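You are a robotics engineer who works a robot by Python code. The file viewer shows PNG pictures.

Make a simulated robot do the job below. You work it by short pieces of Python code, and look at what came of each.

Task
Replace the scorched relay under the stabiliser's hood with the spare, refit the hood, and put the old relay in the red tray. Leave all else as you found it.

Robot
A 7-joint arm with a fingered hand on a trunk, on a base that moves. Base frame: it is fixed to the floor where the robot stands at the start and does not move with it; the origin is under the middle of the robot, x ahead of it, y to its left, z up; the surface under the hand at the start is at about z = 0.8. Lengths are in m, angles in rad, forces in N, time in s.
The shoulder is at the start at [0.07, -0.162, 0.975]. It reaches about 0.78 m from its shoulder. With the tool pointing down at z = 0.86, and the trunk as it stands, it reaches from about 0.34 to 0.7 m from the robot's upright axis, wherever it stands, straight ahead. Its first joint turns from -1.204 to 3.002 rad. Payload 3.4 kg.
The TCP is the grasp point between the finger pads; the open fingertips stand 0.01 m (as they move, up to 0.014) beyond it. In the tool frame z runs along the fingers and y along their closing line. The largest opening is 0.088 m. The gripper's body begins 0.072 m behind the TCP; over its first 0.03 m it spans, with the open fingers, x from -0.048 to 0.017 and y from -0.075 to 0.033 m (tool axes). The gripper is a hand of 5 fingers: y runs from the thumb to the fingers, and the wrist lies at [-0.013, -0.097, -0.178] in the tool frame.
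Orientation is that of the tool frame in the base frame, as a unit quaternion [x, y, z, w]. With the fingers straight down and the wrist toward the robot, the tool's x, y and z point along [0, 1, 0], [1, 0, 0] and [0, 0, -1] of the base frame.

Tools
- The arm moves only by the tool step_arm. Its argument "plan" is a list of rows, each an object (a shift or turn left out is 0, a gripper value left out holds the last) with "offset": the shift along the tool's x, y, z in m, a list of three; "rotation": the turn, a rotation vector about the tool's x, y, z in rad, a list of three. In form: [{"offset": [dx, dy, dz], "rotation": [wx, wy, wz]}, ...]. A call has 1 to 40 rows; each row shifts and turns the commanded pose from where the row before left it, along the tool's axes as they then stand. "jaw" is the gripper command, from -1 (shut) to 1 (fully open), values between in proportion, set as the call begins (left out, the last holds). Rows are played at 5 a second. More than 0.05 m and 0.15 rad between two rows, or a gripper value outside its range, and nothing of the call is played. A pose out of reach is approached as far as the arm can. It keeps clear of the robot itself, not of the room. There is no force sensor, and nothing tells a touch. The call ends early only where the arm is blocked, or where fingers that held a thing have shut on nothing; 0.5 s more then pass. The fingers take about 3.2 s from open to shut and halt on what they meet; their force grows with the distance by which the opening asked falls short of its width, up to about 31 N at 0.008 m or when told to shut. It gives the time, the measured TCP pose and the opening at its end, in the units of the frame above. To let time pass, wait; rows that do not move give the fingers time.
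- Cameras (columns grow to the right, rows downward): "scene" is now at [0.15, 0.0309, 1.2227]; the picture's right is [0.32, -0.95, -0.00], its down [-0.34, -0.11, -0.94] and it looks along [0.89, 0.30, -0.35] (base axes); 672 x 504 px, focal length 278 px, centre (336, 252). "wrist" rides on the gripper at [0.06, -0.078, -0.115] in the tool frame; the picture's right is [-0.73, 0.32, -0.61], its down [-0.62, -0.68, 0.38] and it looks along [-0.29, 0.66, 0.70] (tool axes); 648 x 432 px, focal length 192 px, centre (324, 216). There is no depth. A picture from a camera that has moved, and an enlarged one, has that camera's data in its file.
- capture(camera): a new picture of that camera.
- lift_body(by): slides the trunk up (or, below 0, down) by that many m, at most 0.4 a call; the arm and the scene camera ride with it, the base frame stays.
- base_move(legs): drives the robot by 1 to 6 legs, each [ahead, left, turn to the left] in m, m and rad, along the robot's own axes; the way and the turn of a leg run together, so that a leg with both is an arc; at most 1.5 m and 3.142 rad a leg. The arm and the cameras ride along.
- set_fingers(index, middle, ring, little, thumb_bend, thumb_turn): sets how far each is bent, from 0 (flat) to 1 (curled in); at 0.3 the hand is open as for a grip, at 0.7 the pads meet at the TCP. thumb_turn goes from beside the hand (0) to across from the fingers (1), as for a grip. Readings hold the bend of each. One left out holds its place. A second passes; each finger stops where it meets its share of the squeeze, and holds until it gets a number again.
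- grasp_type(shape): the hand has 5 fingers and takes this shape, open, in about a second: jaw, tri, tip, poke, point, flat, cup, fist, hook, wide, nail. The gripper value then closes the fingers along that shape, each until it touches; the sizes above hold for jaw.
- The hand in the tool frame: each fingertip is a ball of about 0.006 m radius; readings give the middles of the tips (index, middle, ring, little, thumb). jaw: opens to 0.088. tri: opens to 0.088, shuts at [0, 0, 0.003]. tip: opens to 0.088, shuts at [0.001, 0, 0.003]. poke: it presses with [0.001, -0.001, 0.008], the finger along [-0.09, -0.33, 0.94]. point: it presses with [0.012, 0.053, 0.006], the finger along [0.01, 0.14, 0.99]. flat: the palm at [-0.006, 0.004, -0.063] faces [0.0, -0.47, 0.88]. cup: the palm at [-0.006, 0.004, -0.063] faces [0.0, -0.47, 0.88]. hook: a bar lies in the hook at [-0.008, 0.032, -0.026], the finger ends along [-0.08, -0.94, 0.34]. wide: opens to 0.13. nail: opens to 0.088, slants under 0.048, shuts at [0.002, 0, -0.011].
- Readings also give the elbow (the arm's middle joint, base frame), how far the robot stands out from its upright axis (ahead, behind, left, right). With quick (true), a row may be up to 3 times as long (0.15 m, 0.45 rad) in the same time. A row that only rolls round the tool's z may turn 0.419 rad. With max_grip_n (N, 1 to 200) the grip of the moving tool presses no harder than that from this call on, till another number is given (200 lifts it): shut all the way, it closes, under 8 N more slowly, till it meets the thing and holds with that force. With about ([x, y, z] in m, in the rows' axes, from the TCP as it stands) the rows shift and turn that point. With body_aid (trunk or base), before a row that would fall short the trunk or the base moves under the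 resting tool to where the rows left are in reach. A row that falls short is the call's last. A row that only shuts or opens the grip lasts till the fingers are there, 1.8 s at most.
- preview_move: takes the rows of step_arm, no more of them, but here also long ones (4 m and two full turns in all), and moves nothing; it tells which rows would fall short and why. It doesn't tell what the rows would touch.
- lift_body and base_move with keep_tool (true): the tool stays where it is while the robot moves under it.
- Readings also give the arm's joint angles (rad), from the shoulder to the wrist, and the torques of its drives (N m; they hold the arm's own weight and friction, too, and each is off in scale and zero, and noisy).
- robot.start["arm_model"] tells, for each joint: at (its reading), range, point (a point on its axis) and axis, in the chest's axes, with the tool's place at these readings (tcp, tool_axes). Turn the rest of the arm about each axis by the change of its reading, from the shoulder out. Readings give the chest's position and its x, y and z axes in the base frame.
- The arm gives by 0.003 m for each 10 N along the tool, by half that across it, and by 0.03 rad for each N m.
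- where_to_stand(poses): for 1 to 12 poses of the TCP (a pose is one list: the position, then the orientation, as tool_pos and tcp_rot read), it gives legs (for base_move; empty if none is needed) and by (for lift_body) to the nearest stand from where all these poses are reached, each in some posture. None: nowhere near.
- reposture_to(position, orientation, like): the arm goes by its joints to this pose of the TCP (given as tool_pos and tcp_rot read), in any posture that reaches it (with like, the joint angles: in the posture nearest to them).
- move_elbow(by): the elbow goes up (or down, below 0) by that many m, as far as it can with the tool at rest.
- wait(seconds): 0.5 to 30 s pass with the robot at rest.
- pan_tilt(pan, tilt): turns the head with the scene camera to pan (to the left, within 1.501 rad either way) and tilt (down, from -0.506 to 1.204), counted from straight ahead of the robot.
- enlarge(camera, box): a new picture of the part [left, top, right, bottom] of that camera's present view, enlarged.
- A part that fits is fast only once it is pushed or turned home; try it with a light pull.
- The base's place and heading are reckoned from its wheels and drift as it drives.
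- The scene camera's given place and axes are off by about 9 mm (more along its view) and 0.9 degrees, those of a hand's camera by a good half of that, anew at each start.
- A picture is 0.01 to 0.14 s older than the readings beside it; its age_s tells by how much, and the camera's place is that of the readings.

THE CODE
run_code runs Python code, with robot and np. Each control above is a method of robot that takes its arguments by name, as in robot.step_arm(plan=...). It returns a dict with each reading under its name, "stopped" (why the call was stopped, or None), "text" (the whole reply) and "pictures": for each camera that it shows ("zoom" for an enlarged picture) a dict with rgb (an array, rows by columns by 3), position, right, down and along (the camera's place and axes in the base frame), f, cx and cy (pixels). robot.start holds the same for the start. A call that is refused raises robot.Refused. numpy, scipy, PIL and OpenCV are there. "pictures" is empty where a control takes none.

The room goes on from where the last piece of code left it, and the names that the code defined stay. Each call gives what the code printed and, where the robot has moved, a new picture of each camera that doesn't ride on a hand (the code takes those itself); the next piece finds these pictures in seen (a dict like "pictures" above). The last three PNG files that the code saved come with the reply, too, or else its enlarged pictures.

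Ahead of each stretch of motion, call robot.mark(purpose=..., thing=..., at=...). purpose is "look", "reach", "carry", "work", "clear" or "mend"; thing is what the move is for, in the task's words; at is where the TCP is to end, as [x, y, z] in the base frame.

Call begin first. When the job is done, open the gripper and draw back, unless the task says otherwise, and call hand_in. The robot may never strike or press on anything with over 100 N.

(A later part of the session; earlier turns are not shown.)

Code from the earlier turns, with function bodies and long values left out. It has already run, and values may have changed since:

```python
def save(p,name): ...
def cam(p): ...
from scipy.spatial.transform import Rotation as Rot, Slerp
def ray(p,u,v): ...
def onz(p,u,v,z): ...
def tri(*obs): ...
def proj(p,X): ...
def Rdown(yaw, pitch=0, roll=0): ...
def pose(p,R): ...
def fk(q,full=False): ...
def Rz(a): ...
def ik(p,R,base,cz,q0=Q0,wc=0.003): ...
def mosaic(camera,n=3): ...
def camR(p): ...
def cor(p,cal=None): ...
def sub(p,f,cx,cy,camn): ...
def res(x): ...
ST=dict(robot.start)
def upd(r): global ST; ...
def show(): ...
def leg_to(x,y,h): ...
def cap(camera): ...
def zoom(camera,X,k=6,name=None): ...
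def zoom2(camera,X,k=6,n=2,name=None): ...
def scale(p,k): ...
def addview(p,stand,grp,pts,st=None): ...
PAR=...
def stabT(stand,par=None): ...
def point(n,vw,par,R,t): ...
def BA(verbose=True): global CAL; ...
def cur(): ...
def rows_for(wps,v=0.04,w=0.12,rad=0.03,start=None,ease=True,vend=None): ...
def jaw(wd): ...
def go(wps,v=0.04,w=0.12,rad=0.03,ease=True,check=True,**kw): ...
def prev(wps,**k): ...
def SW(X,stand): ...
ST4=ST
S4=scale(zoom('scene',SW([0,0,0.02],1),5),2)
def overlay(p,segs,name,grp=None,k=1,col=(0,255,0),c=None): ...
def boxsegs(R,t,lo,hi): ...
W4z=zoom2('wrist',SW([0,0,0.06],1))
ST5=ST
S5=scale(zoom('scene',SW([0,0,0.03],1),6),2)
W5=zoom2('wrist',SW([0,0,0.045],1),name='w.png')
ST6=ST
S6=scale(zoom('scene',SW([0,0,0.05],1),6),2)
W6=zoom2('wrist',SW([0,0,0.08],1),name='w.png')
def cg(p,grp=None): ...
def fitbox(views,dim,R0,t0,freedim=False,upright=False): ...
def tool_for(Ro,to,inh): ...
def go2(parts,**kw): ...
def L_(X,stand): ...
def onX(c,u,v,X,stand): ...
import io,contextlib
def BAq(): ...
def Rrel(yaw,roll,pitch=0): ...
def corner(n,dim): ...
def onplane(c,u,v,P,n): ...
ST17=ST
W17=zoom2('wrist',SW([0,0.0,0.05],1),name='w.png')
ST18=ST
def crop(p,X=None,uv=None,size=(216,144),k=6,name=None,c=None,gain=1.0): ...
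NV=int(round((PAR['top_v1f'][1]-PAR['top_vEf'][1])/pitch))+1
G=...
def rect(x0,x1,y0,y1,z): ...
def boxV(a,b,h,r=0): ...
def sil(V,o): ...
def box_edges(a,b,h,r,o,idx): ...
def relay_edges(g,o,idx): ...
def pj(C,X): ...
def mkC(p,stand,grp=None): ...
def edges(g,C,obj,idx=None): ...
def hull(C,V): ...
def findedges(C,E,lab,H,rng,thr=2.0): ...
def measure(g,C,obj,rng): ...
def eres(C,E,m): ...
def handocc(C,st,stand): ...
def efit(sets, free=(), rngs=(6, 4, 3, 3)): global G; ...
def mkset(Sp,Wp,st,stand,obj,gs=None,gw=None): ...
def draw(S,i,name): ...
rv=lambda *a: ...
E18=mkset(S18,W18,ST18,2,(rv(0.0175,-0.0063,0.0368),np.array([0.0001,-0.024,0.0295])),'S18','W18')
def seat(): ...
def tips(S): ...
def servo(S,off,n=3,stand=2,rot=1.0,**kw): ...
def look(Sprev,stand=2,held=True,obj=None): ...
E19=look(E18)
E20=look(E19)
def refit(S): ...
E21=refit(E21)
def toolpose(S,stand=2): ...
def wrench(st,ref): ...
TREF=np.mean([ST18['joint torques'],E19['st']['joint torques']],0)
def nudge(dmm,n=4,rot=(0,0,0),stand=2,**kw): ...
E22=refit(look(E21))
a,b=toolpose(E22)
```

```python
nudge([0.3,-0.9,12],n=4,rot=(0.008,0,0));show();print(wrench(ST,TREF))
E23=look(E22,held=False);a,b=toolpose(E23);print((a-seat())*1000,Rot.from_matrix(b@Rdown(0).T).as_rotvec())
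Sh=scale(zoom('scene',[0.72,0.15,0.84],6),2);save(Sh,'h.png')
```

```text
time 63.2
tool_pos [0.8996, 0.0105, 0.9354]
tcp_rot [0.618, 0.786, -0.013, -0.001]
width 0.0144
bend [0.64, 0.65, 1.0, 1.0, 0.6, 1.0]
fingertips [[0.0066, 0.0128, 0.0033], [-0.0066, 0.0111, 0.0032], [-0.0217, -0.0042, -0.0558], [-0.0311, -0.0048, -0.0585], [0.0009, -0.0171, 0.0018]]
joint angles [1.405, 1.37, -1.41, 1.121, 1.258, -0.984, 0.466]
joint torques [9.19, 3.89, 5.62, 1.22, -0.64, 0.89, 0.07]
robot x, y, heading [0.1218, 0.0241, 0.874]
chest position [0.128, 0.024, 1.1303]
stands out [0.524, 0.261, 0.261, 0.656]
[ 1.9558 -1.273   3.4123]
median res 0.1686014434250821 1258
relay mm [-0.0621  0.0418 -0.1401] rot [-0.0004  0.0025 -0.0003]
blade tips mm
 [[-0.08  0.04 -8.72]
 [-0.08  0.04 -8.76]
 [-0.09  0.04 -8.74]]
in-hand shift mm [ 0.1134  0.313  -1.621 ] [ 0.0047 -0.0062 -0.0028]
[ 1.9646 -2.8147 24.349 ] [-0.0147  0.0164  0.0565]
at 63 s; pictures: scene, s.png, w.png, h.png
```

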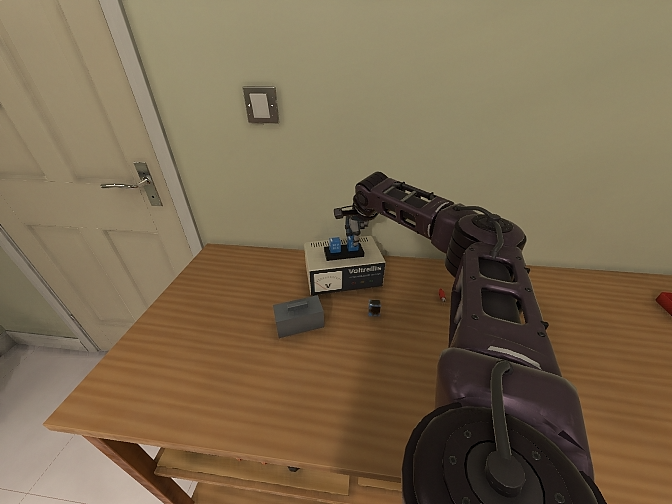

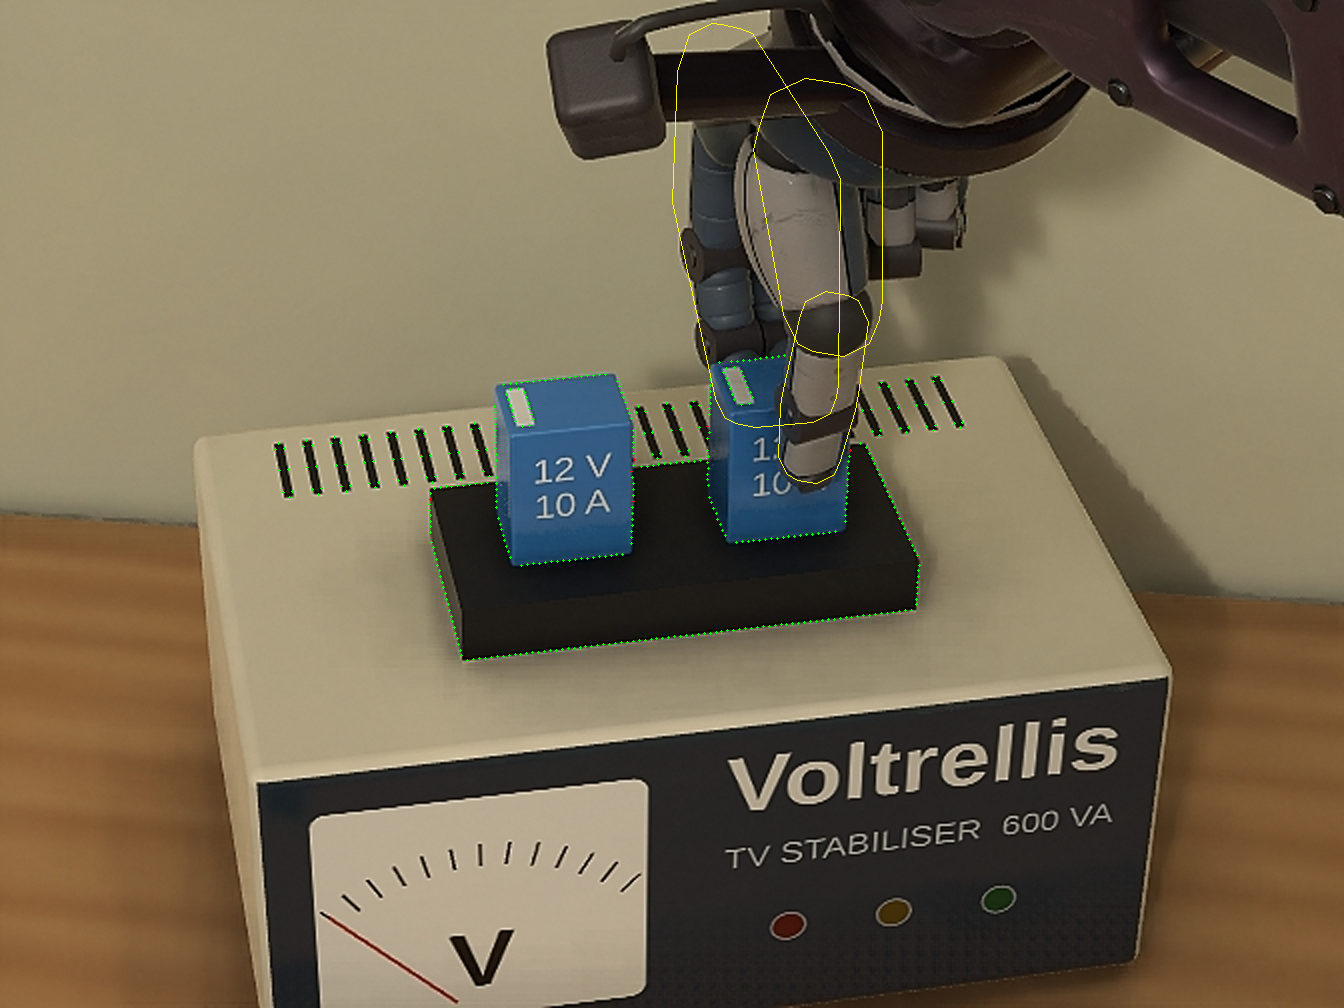

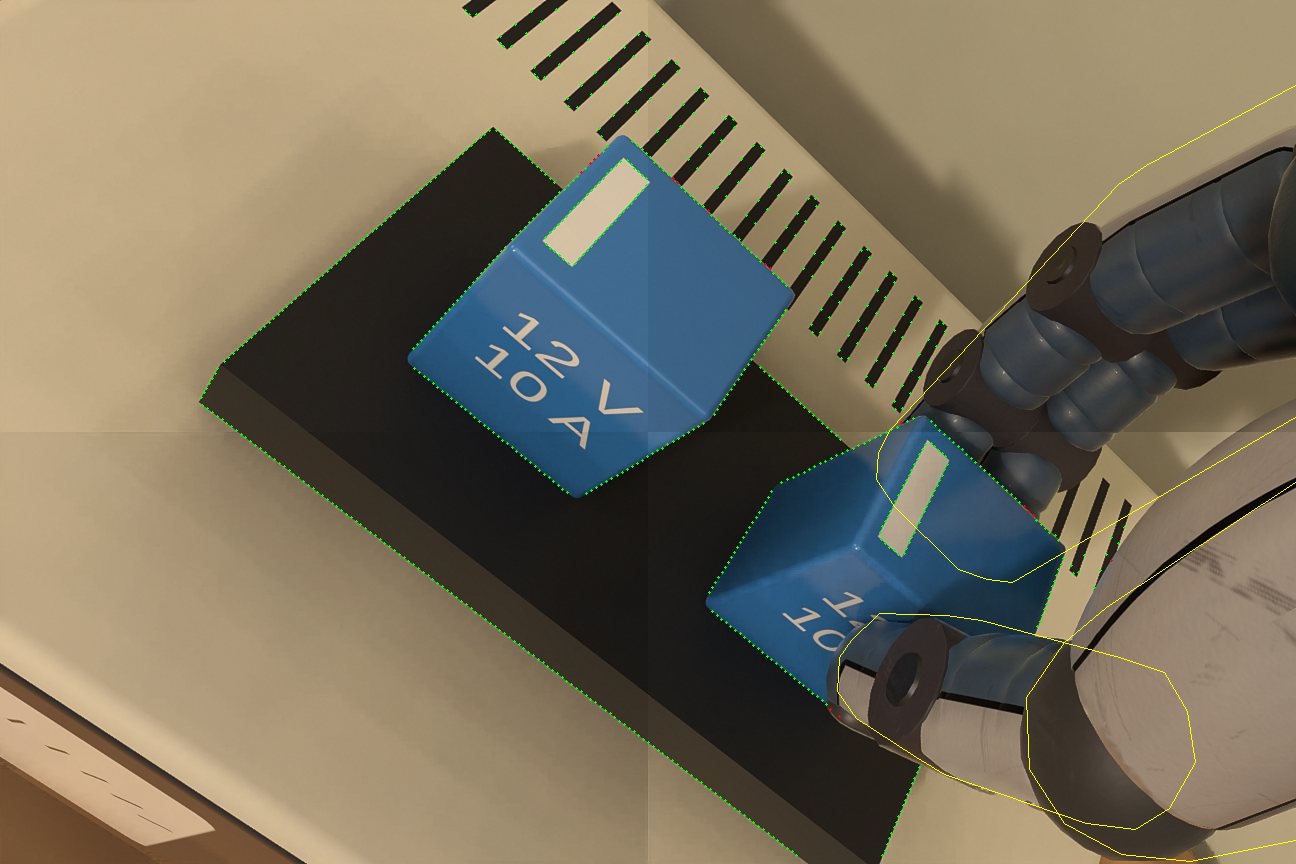

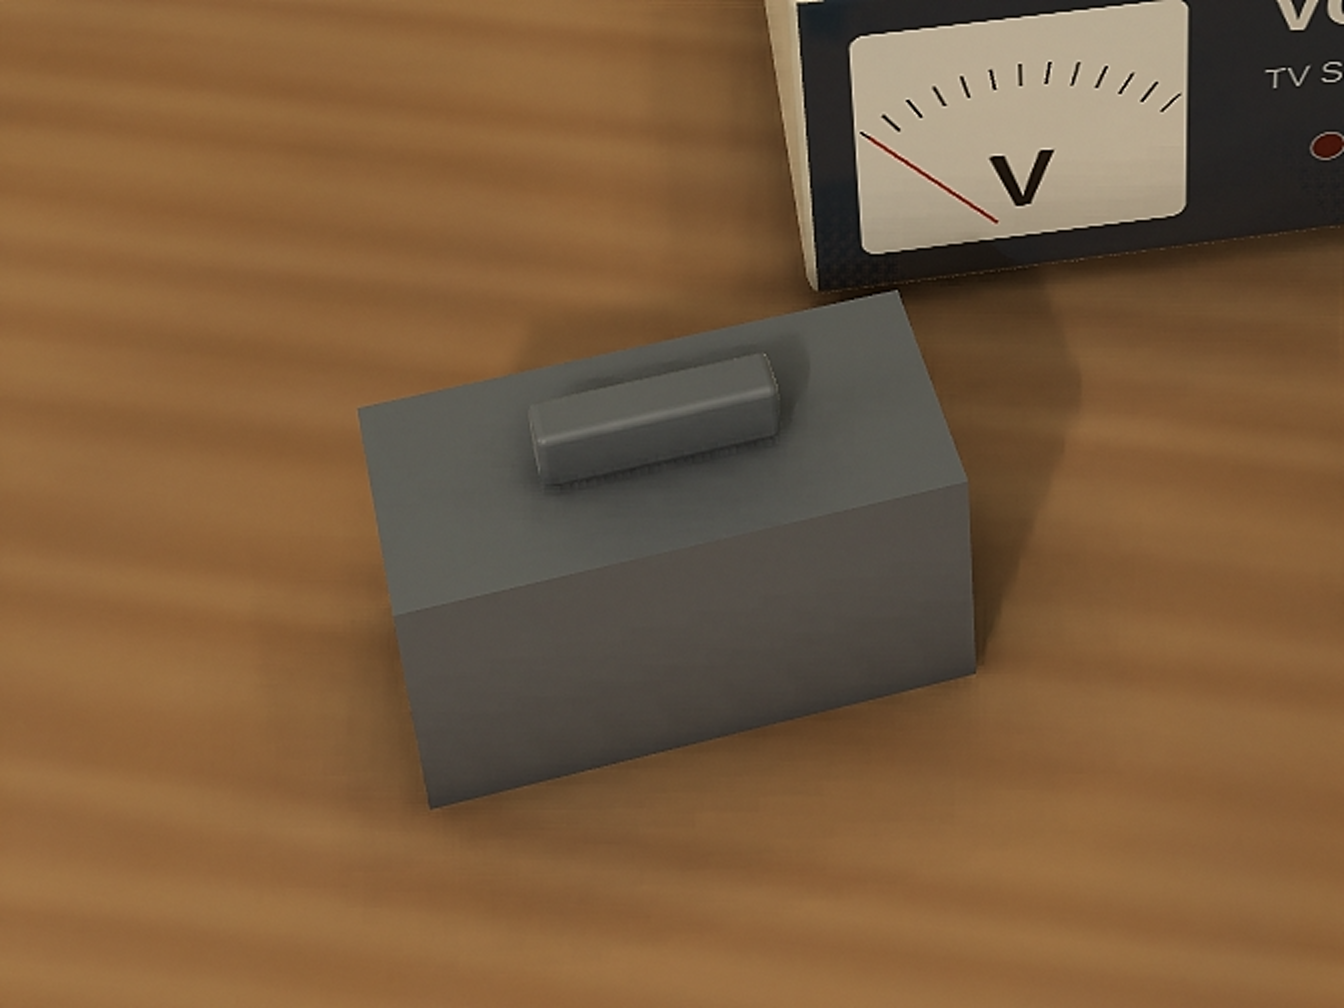

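```python
HD=PAR['hood'].copy();Rs,ts=stabT(2)
c=cg(Sh,'S18');top=np.array([onz(c,*uv,0.801+HD[2]) for uv in [(358,408),(898,290),(968,482),(393,616)]]);print(top,top.mean(0))
e=(top[0]-top[1]+top[3]-top[2]);yh=np.arctan2(e[1],e[0])-np.pi/2;print(yh,SW((PAR['x_h4']+PAR['x_h5'])/2,2))
hc=top.mean(0);Rg=Rdown(yh);p,R=cur()
robot.mark(purpose="clear", thing="spare relay", at=(p+[0,0,0.05]).tolist())
upd(robot.step_arm(plan=[{}],jaw=jaw(0.038)));print(ST['width'])
p,R=cur()
robot.mark(purpose="reach", thing="stabiliser's hood", at=(hc+[0,0,0.0105]).tolist())
go([(p+[0,0,0.06],R),(np.r_[hc[:2],p[2]+0.045],Rg),(hc+[0,0,0.038],Rg)],rad=0.045,v=0.035);show()
ST24=ST
S24=scale(zoom('scene',hc,6),2);save(S24,'s.png');W24=zoom2('wrist',hc,name='w.png')
```

```text
[[0.7314 0.2123 0.8577]
 [0.7649 0.1057 0.8577]
 [0.7112 0.0891 0.8577]
 [0.6779 0.1957 0.8577]] [0.7214 0.1507 0.8577]
0.30335410473448343 [0.7215 0.1502 0.858 ]
0.0385
13 rows; err [-0.0015  0.0001  0.0025] [0.0012 0.0016 0.0032]
time 68.1
tool_pos [0.7199, 0.1508, 0.8982]
tcp_rot [0.591, 0.807, 0.0, -0.001]
width 0.0384
bend [0.52, 0.53, 0.95, 0.96, 0.53, 1.0]
fingertips [[0.0068, 0.0251, 0.0037], [-0.007, 0.0252, 0.003], [-0.0208, -0.0057, -0.0463], [-0.0303, -0.007, -0.0522], [0.001, -0.0259, 0.0026]]
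joint angles [1.382, 1.356, -1.548, 1.963, 0.84, -1.232, 1.335]
joint torques [7.95, 2.42, 5.05, 1.57, -0.43, 0.09, -0.03]
robot x, y, heading [0.1219, 0.024, 0.874]
chest position [0.1276, 0.0242, 1.1305]
stands out [0.525, 0.261, 0.261, 0.524]
at 68 s; pictures: scene, s.png, w.png
```

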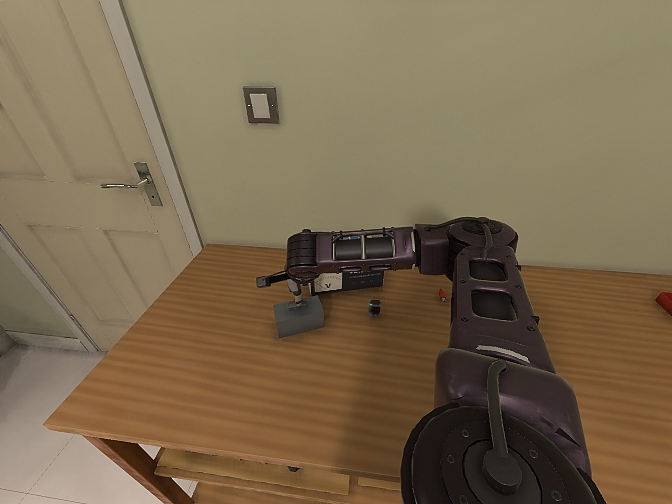

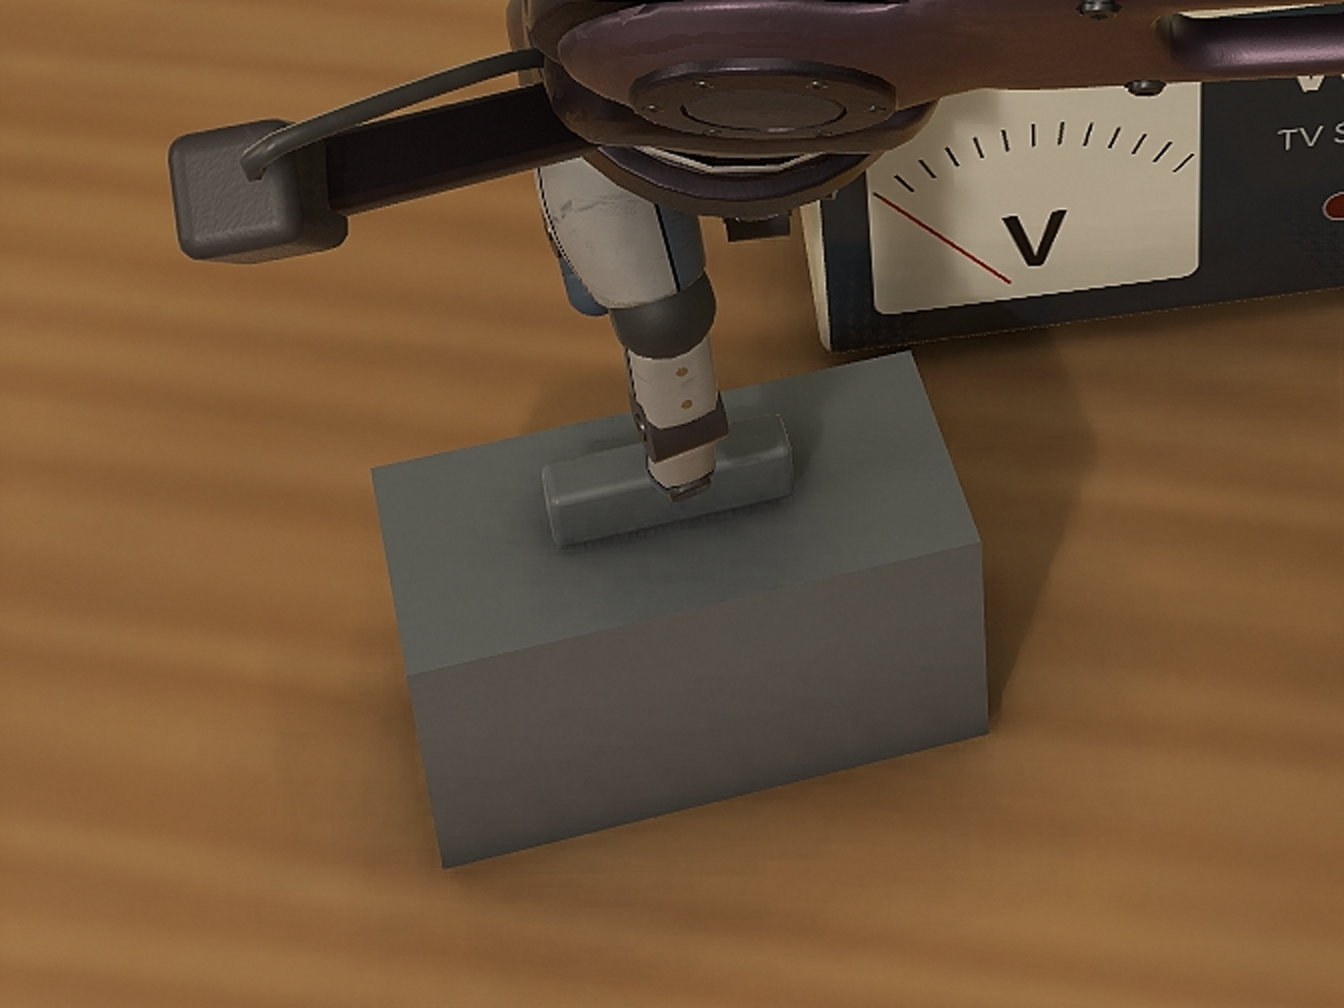

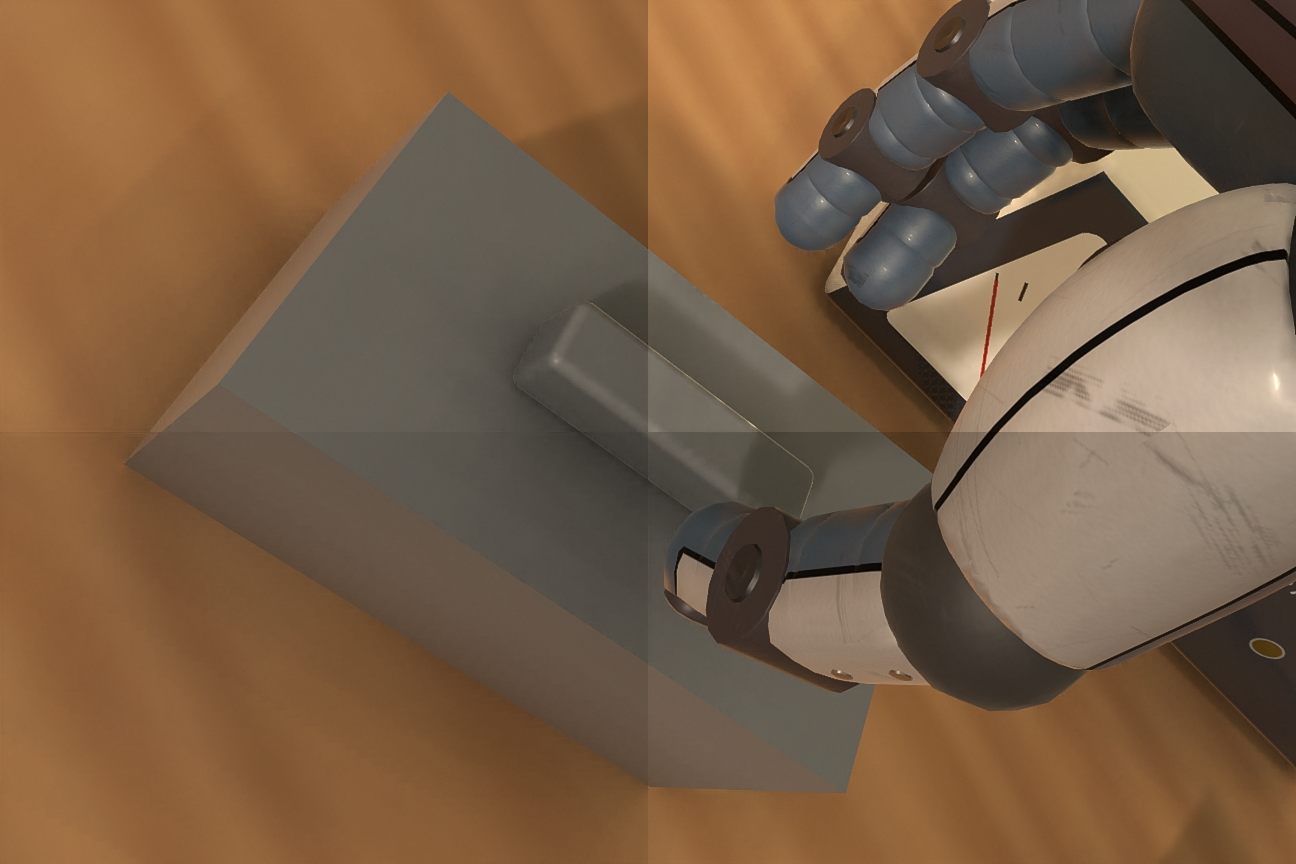

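```python
Rh,th,_=fitbox([(cg(W24),dict(FBL=(125,464),FBR=(652,787),FTL=(220,382),FTR=(846,793),BTL=(449,92)))],HD,Rz(yh),hc-[0,0,HD[2]],upright=True)
print(th,Rot.from_matrix(Rh).as_rotvec());p,R=cur();print(R.T@(th+[0,0,HD[2]]-p))
gp=th+[0,0,HD[2]+0.0103];print(gp,hc+[0,0,0.0103])
assert np.linalg.norm(gp-hc-[0,0,0.0103])<0.004
go([(gp,Rdown(Rot.from_matrix(Rh).as_rotvec()[2]))],v=0.012)
upd(robot.step_arm(plan=[{}],jaw=-1,max_grip_n=18));show()
ST25=ST
S25=scale(zoom('scene',hc,6),2);save(S25,'s.png');W25=zoom2('wrist',hc-[0,0,0.02],name='w.png')
```

```text
fit res [-0.1 -1.1 -1.2 -1.  -0.   1.8  0.5  0.4  0.3 -0.2]
[0.7201 0.1507 0.8017] [0.     0.     0.3054]
[-0.0002  0.0002  0.0397]
[0.7201 0.1507 0.8688] [0.7214 0.1507 0.868 ]
5 rows; err [ 0.0004  0.0003 -0.0013] [0.0028 0.0004 0.0012]
time 71.5
tool_pos [0.7206, 0.1509, 0.8676]
tcp_rot [0.591, 0.807, 0.0, -0.001]
width 0.0053
bend [0.68, 0.67, 0.99, 1.0, 0.66, 1.0]
fingertips [[0.0084, 0.0082, 0.0032], [-0.0052, 0.0091, 0.0029], [-0.0205, -0.0064, -0.0509], [-0.0304, -0.0052, -0.056], [0.0005, -0.01, 0.0022]]
joint angles [1.314, 1.335, -1.573, 1.936, 0.77, -1.171, 1.389]
joint torques [8.71, 2.54, 4.96, 1.63, -0.41, -0.01, 0.01]
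robot x, y, heading [0.1219, 0.024, 0.874]
chest position [0.1277, 0.0243, 1.1305]
stands out [0.516, 0.261, 0.261, 0.522]
at 71 s; pictures: scene, s.png, w.png
```

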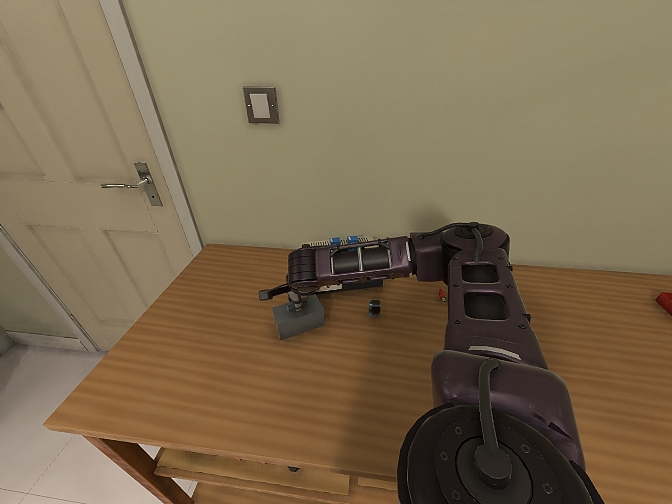

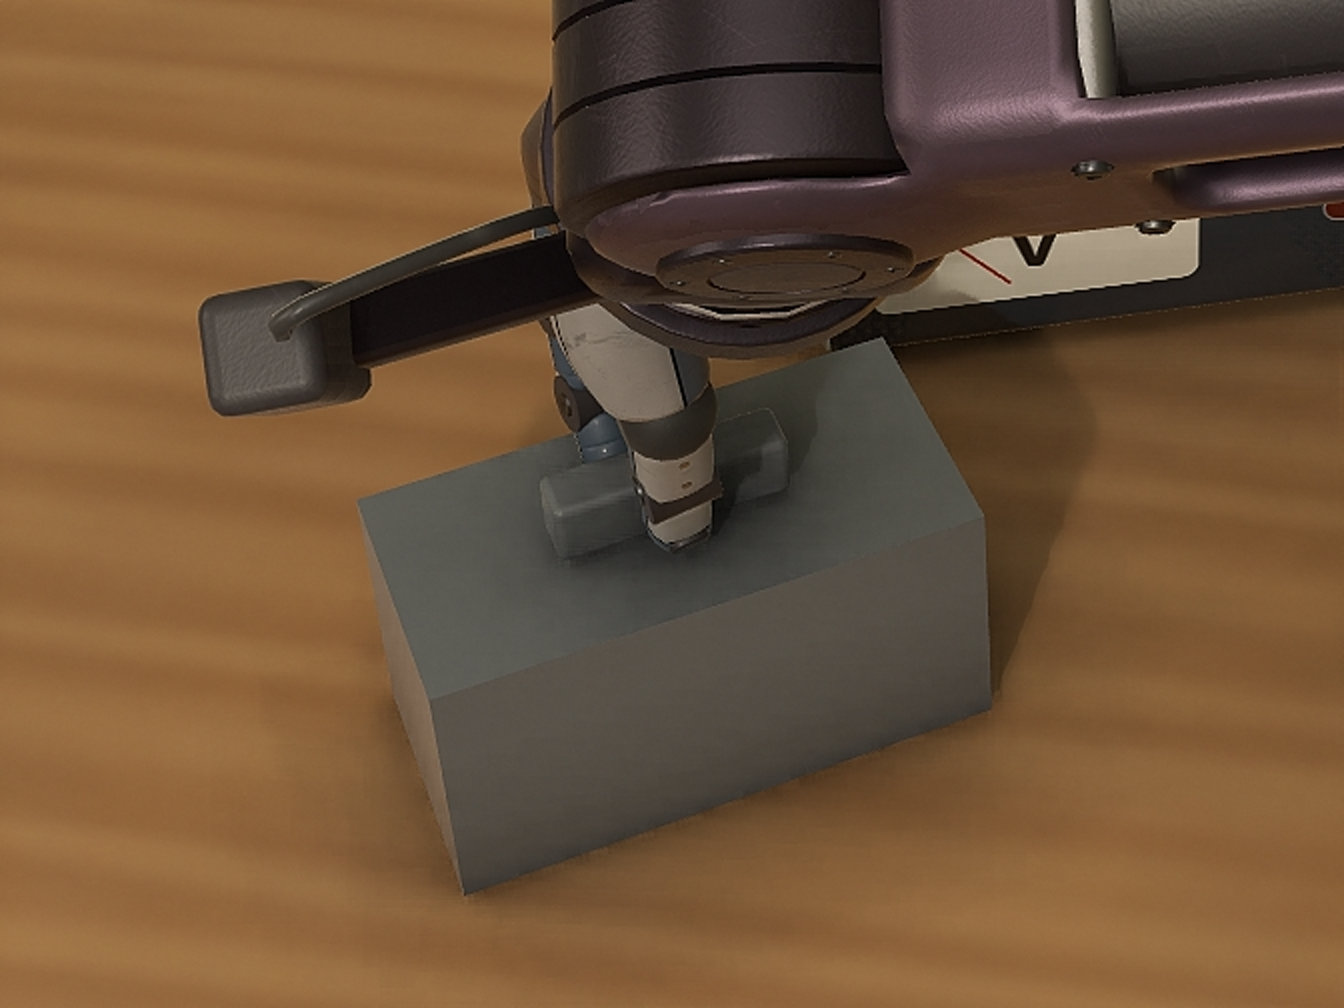

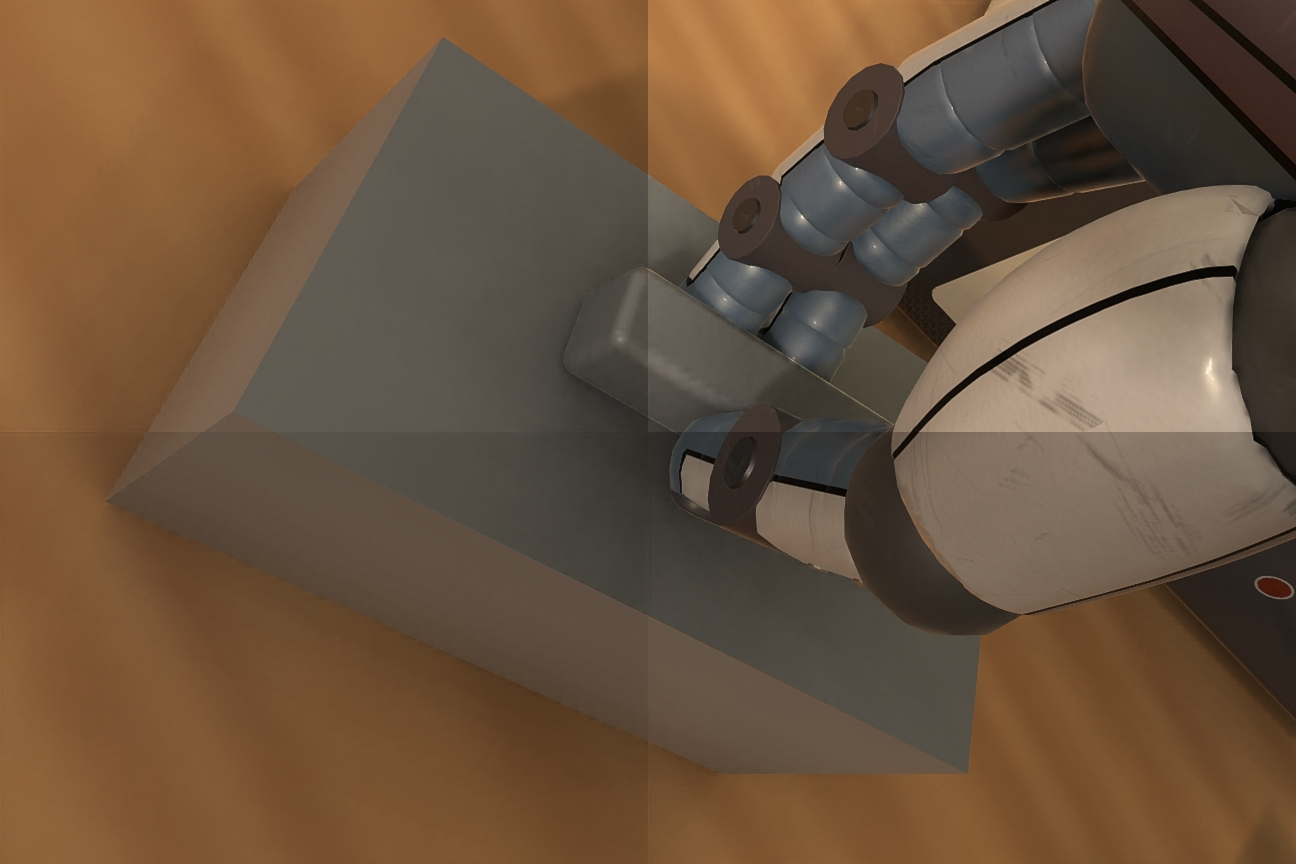

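```python
Rh,th,_=fitbox([(cg(W25),dict(FBL=(105,500),FBR=(719,774),FTL=(236,409),FTR=(968,774),BTL=(443,37)))],HD,Rh,th)
print(th,Rot.from_matrix(Rh).as_rotvec());p,R=cur();inh=(R.T@Rh,R.T@(th-p));Rs,ts=stabT(2)
pd,Rd=tool_for(Rs,SW([0,0,0.058],2),inh)
robot.mark(purpose="carry", thing="stabiliser's hood", at=(pd-[0,0,0.058]).tolist())
wps=[(np.r_[p[:2],pd[2]+0.012],R),(pd+[0,0,0.012],Rd),(pd,Rd)]
prev(wps,rad=0.06)
go(wps,rad=0.06,v=0.032);show()
ST26=ST
S26=scale(zoom('scene',SW([0,0,0.04],2),6),2);save(S26,'s.png');W26=zoom2('wrist',SW([0,0,0.075],2),name='w.png')
```

```text
fit res [-0.2  0.2  0.8  0.3 -0.4  0.2 -1.  -0.5  1.3 -0.3]
[0.7171 0.1519 0.8013] [0.005  0.0095 0.4264]
every row is in reach
fingertips at the last pose, as now bent (base frame): [[0.901, 0.045, 1.017], [0.903, 0.031, 1.017], [0.888, 0.015, 1.071], [0.889, 0.006, 1.076], [0.884, 0.035, 1.018]]
14 rows; err [-0.001  -0.0017  0.0035] [ 0.0026 -0.002  -0.0017]
time 74.8
tool_pos [0.8928, 0.0349, 1.0231]
tcp_rot [0.685, 0.728, 0.003, 0.004]
width 0.006
bend [0.67, 0.68, 1.0, 1.0, 0.66, 1.0]
fingertips [[0.007, 0.0086, 0.0027], [-0.0072, 0.0087, 0.0034], [-0.0209, -0.0031, -0.0547], [-0.0313, -0.0045, -0.0591], [0.0005, -0.01, 0.0022]]
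joint angles [1.941, 1.314, -1.813, 1.19, 1.187, -1.206, 0.731]
joint torques [8.51, -4.33, 4.6, 1.33, -0.35, 0.39, 0.04]
robot x, y, heading [0.1219, 0.024, 0.874]
chest position [0.1281, 0.024, 1.1302]
stands out [0.535, 0.261, 0.261, 0.631]
at 75 s; pictures: scene, s.png, w.png
```

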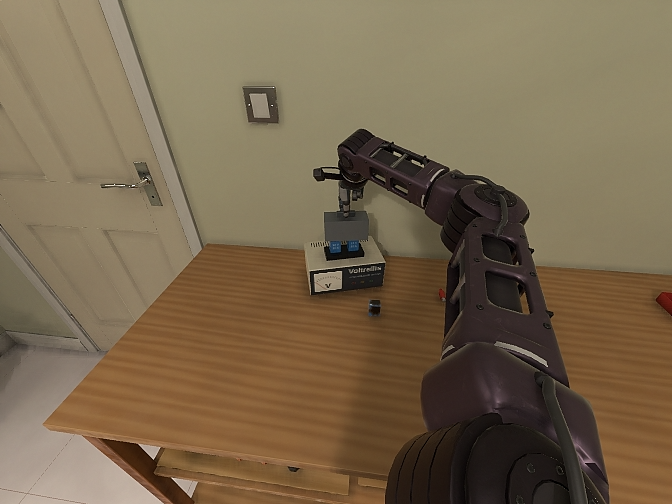

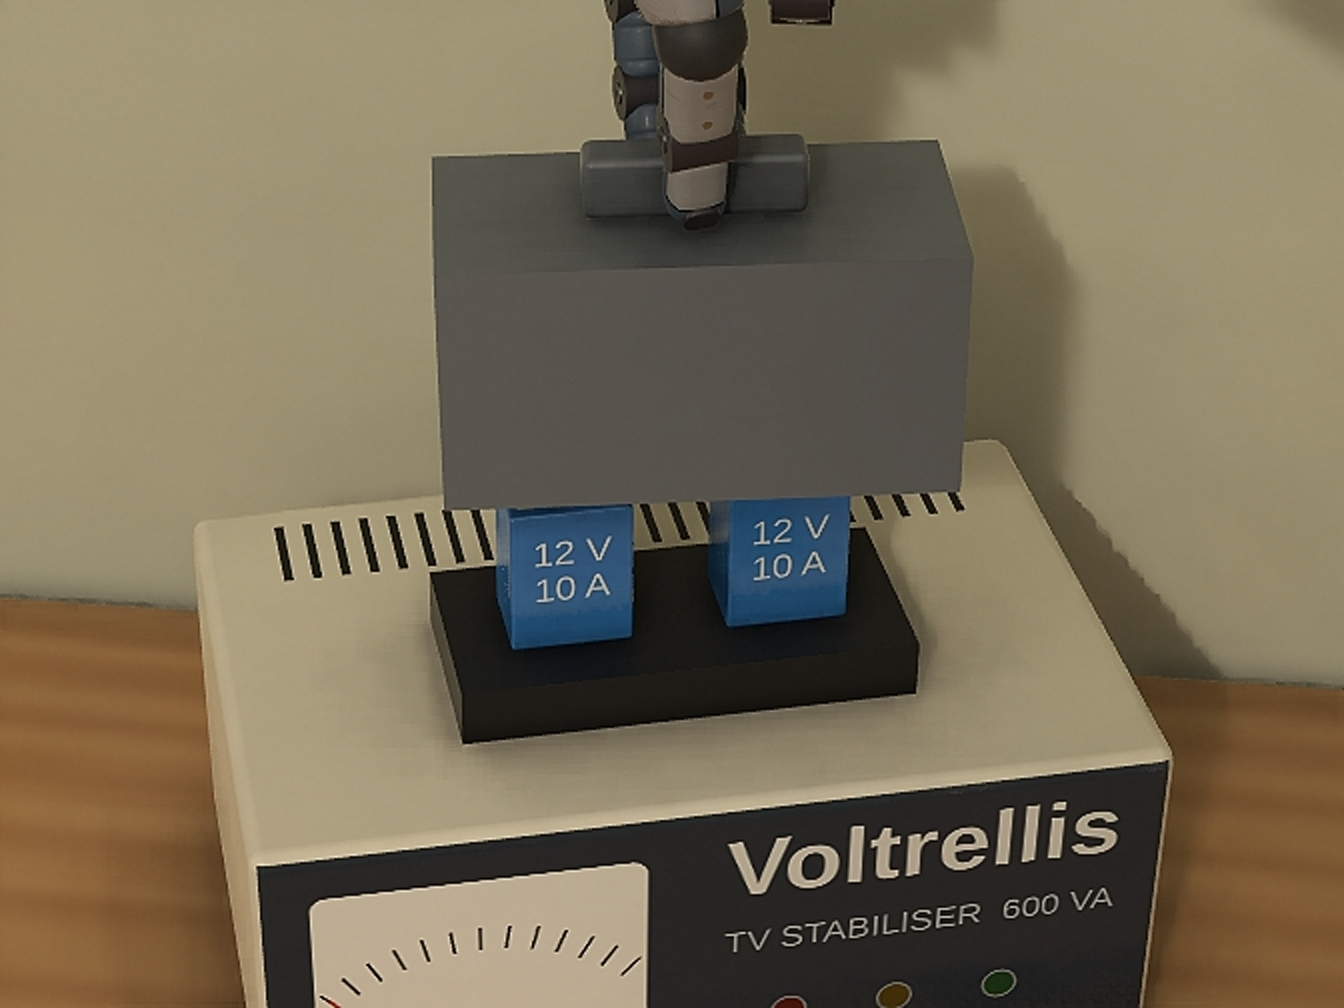

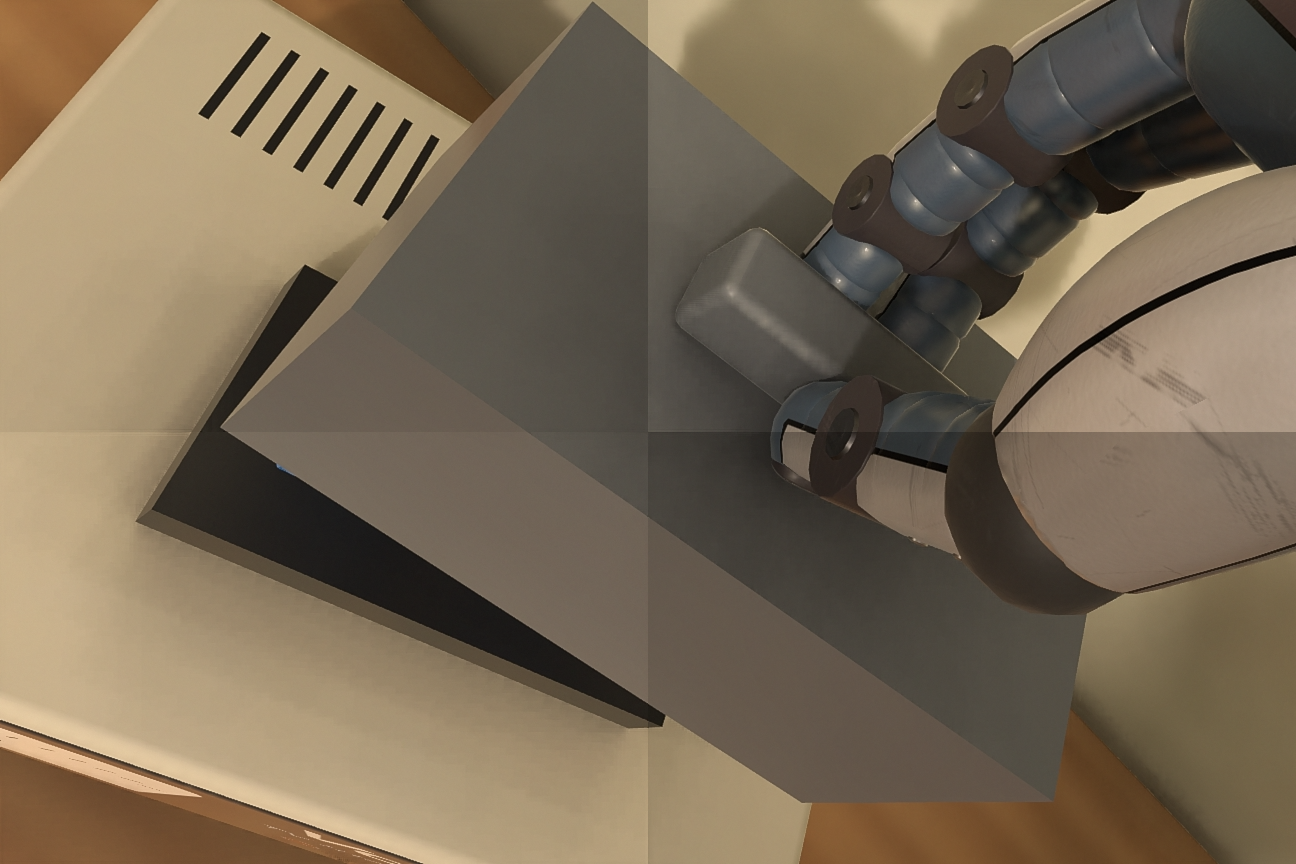

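```python
def edges(g,C,obj,idx=None):
    o=C['o'];T=[np.array([0,s*g['ry'],g['rz']]) for s in (1,-1)]
    if idx is None:
        idx=[sil(boxV(g['sa'],g['sb'],g['sh']),o),[sil(boxV(g['ra'],g['rb'],g['rh'],g['rr']),o-t1) for t1 in T],sil(boxV(g['ha'],g['hb'],g['hh']),obj[0].T@(o-obj[1]))]
    E=[];lab=[]
    for y in np.linspace(g['v1'],g['vE'],NV): E+=rect(g['vf'],g['vb'],y-g['vw'],y+g['vw'],g['vz'])
    E+=[(np.array([-0.0573,-0.1,g['pz']]),np.array([-0.0573,0.1,g['pz']]))]
    lab+=[0]*len(E)
    E+=box_edges(g['sa'],g['sb'],g['sh'],0,o,idx[0]);lab+=[1]*(len(E)-len(lab))
    for t1,ix in zip(T,idx[1]): E+=[(a+t1,b+t1) for a,b in relay_edges(g,o-t1,ix)]
    lab+=[2]*(len(E)-len(lab))
    R,t=obj;E+=[(R@a+t,R@b+t) for a,b in box_edges(g['ha'],g['hb'],g['hh'],0,R.T@(o-t),idx[2])];lab+=[3]*(len(E)-len(lab))
    return np.array(E),np.array(lab),idx
def measure(g,C,obj,rng):
    E,lab,idx=edges(g,C,obj)
    H=[(1,hull(C,boxV(g['sa'],g['sb'],g['sh'])))]+[(2,hull(C,boxV(g['ra'],g['rb'],g['rh'])+[0,s*g['ry'],g['rz']])) for s in (1,-1)]+[(3,hull(C,boxV(g['ha'],g['hb'],g['hh'])@obj[0].T+obj[1])),(9,hull(C,(boxV(0.006,0.024,0.012)+[0,0,g['hh']])@obj[0].T+obj[1]))]+[(9,h) for k,h in C.get('occ',[])]
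    return findedges(C,E,lab,H,rng),idx
G.update(ha=HD[0],hb=HD[1],hh=HD[2],pz=-0.0019)
def seat(): return np.zeros(3)
def tips(S):
    R,t=S['obj'];P=np.array([[-1,1,0],[-1,-1,0],[1,1,0],[1,-1,0]])*HD
    return (P@R.T+t-P)*1000
def rep(S): print('hood mm',S['obj'][1]*1000,Rot.from_matrix(S['obj'][0]).as_rotvec());print(tips(S).round(2))
Rh,th,_=fitbox([(cg(S26,'S17'),dict(FBL=(443,510),FBR=(961,490),FTL=(435,274),FTR=(974,257),BTL=(432,157),BTR=(938,141))),(cg(W26),dict(FBL=(220,428),FBR=(804,803),FTL=(353,307),FTR=(1055,802),BTL=(593,1)))],HD,Rs,SW([0,0,0.058],2))
E26=mkset(S26,W26,ST26,2,(Rs.T@Rh,L_(th,2)));print(pj(E26['C'][1],np.array([[-G['sa'],G['sb'],0],[G['sa'],G['sb'],G['sh']]])),(135,521),(305,264))
for k in ('o','R'): E26['C'][0][k]=E23['C'][0][k].copy()
E5=mkset(S5,W5,ST5,1,(np.eye(3),np.zeros(3)),'S5','W5');E4=mkset(S4,W4z,ST4,1,(np.eye(3),np.zeros(3)),'S4','W4');E6=mkset(S6,W6,ST6,1,(rv(-0.006,0.0281,0.0129),np.array([-0.0012,-0.0005,0.0683])),'S6','W6')
with contextlib.redirect_stdout(io.StringIO()): efit([E4,E5,E6,E26],free=['ha','hb','hh','pz'],rngs=(9,6,4,3))
print({k:G[k] for k in ['ha','hb','hh','pz']})
for S in (E4,E5,E26): rep(S)
draw(E26,0,'s.png');draw(E26,1,'w.png')
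```

```text
fit res [-3.   0.3 -4.1  1.6 -5.8  1.  -4.1 -0.6 -4.3  0.1 -3.7 -0.8  2.1 -0.  -0.7  0.6  1.8  1.8  0.8 -0.2  1.7  1.6]
[[148.0051 515.3929]
 [314.7462 260.9576]] (135, 521) (305, 264)
{'ha': np.float64(0.027882776607660347), 'hb': np.float64(0.055741764360859064), 'hh': np.float64(0.056826795632170767), 'pz': np.float64(-0.0020832809058094425)}
hood mm [-0.0714  0.0641  0.1562] [ 0.0003 -0.0017  0.0002]
[[-0.08  0.06  0.13]
 [-0.06  0.06  0.09]
 [-0.08  0.07  0.22]
 [-0.06  0.07  0.19]]
hood mm [-0.0726  0.0586  0.1547] [ 0.     -0.0017  0.    ]
[[-0.07  0.06  0.11]
 [-0.07  0.06  0.11]
 [-0.07  0.06  0.2 ]
 [-0.07  0.06  0.2 ]]
hood mm [-3.2832 -4.1324 61.7185] [-0.0133  0.0318 -0.1388]
[[  4.7   -0.82  61.71]
 [-10.7    0.26  63.44]
 [  4.14  -8.53  60.  ]
 [-11.27  -7.45  61.72]]
at 75 s; pictures: s.png, w.png
```

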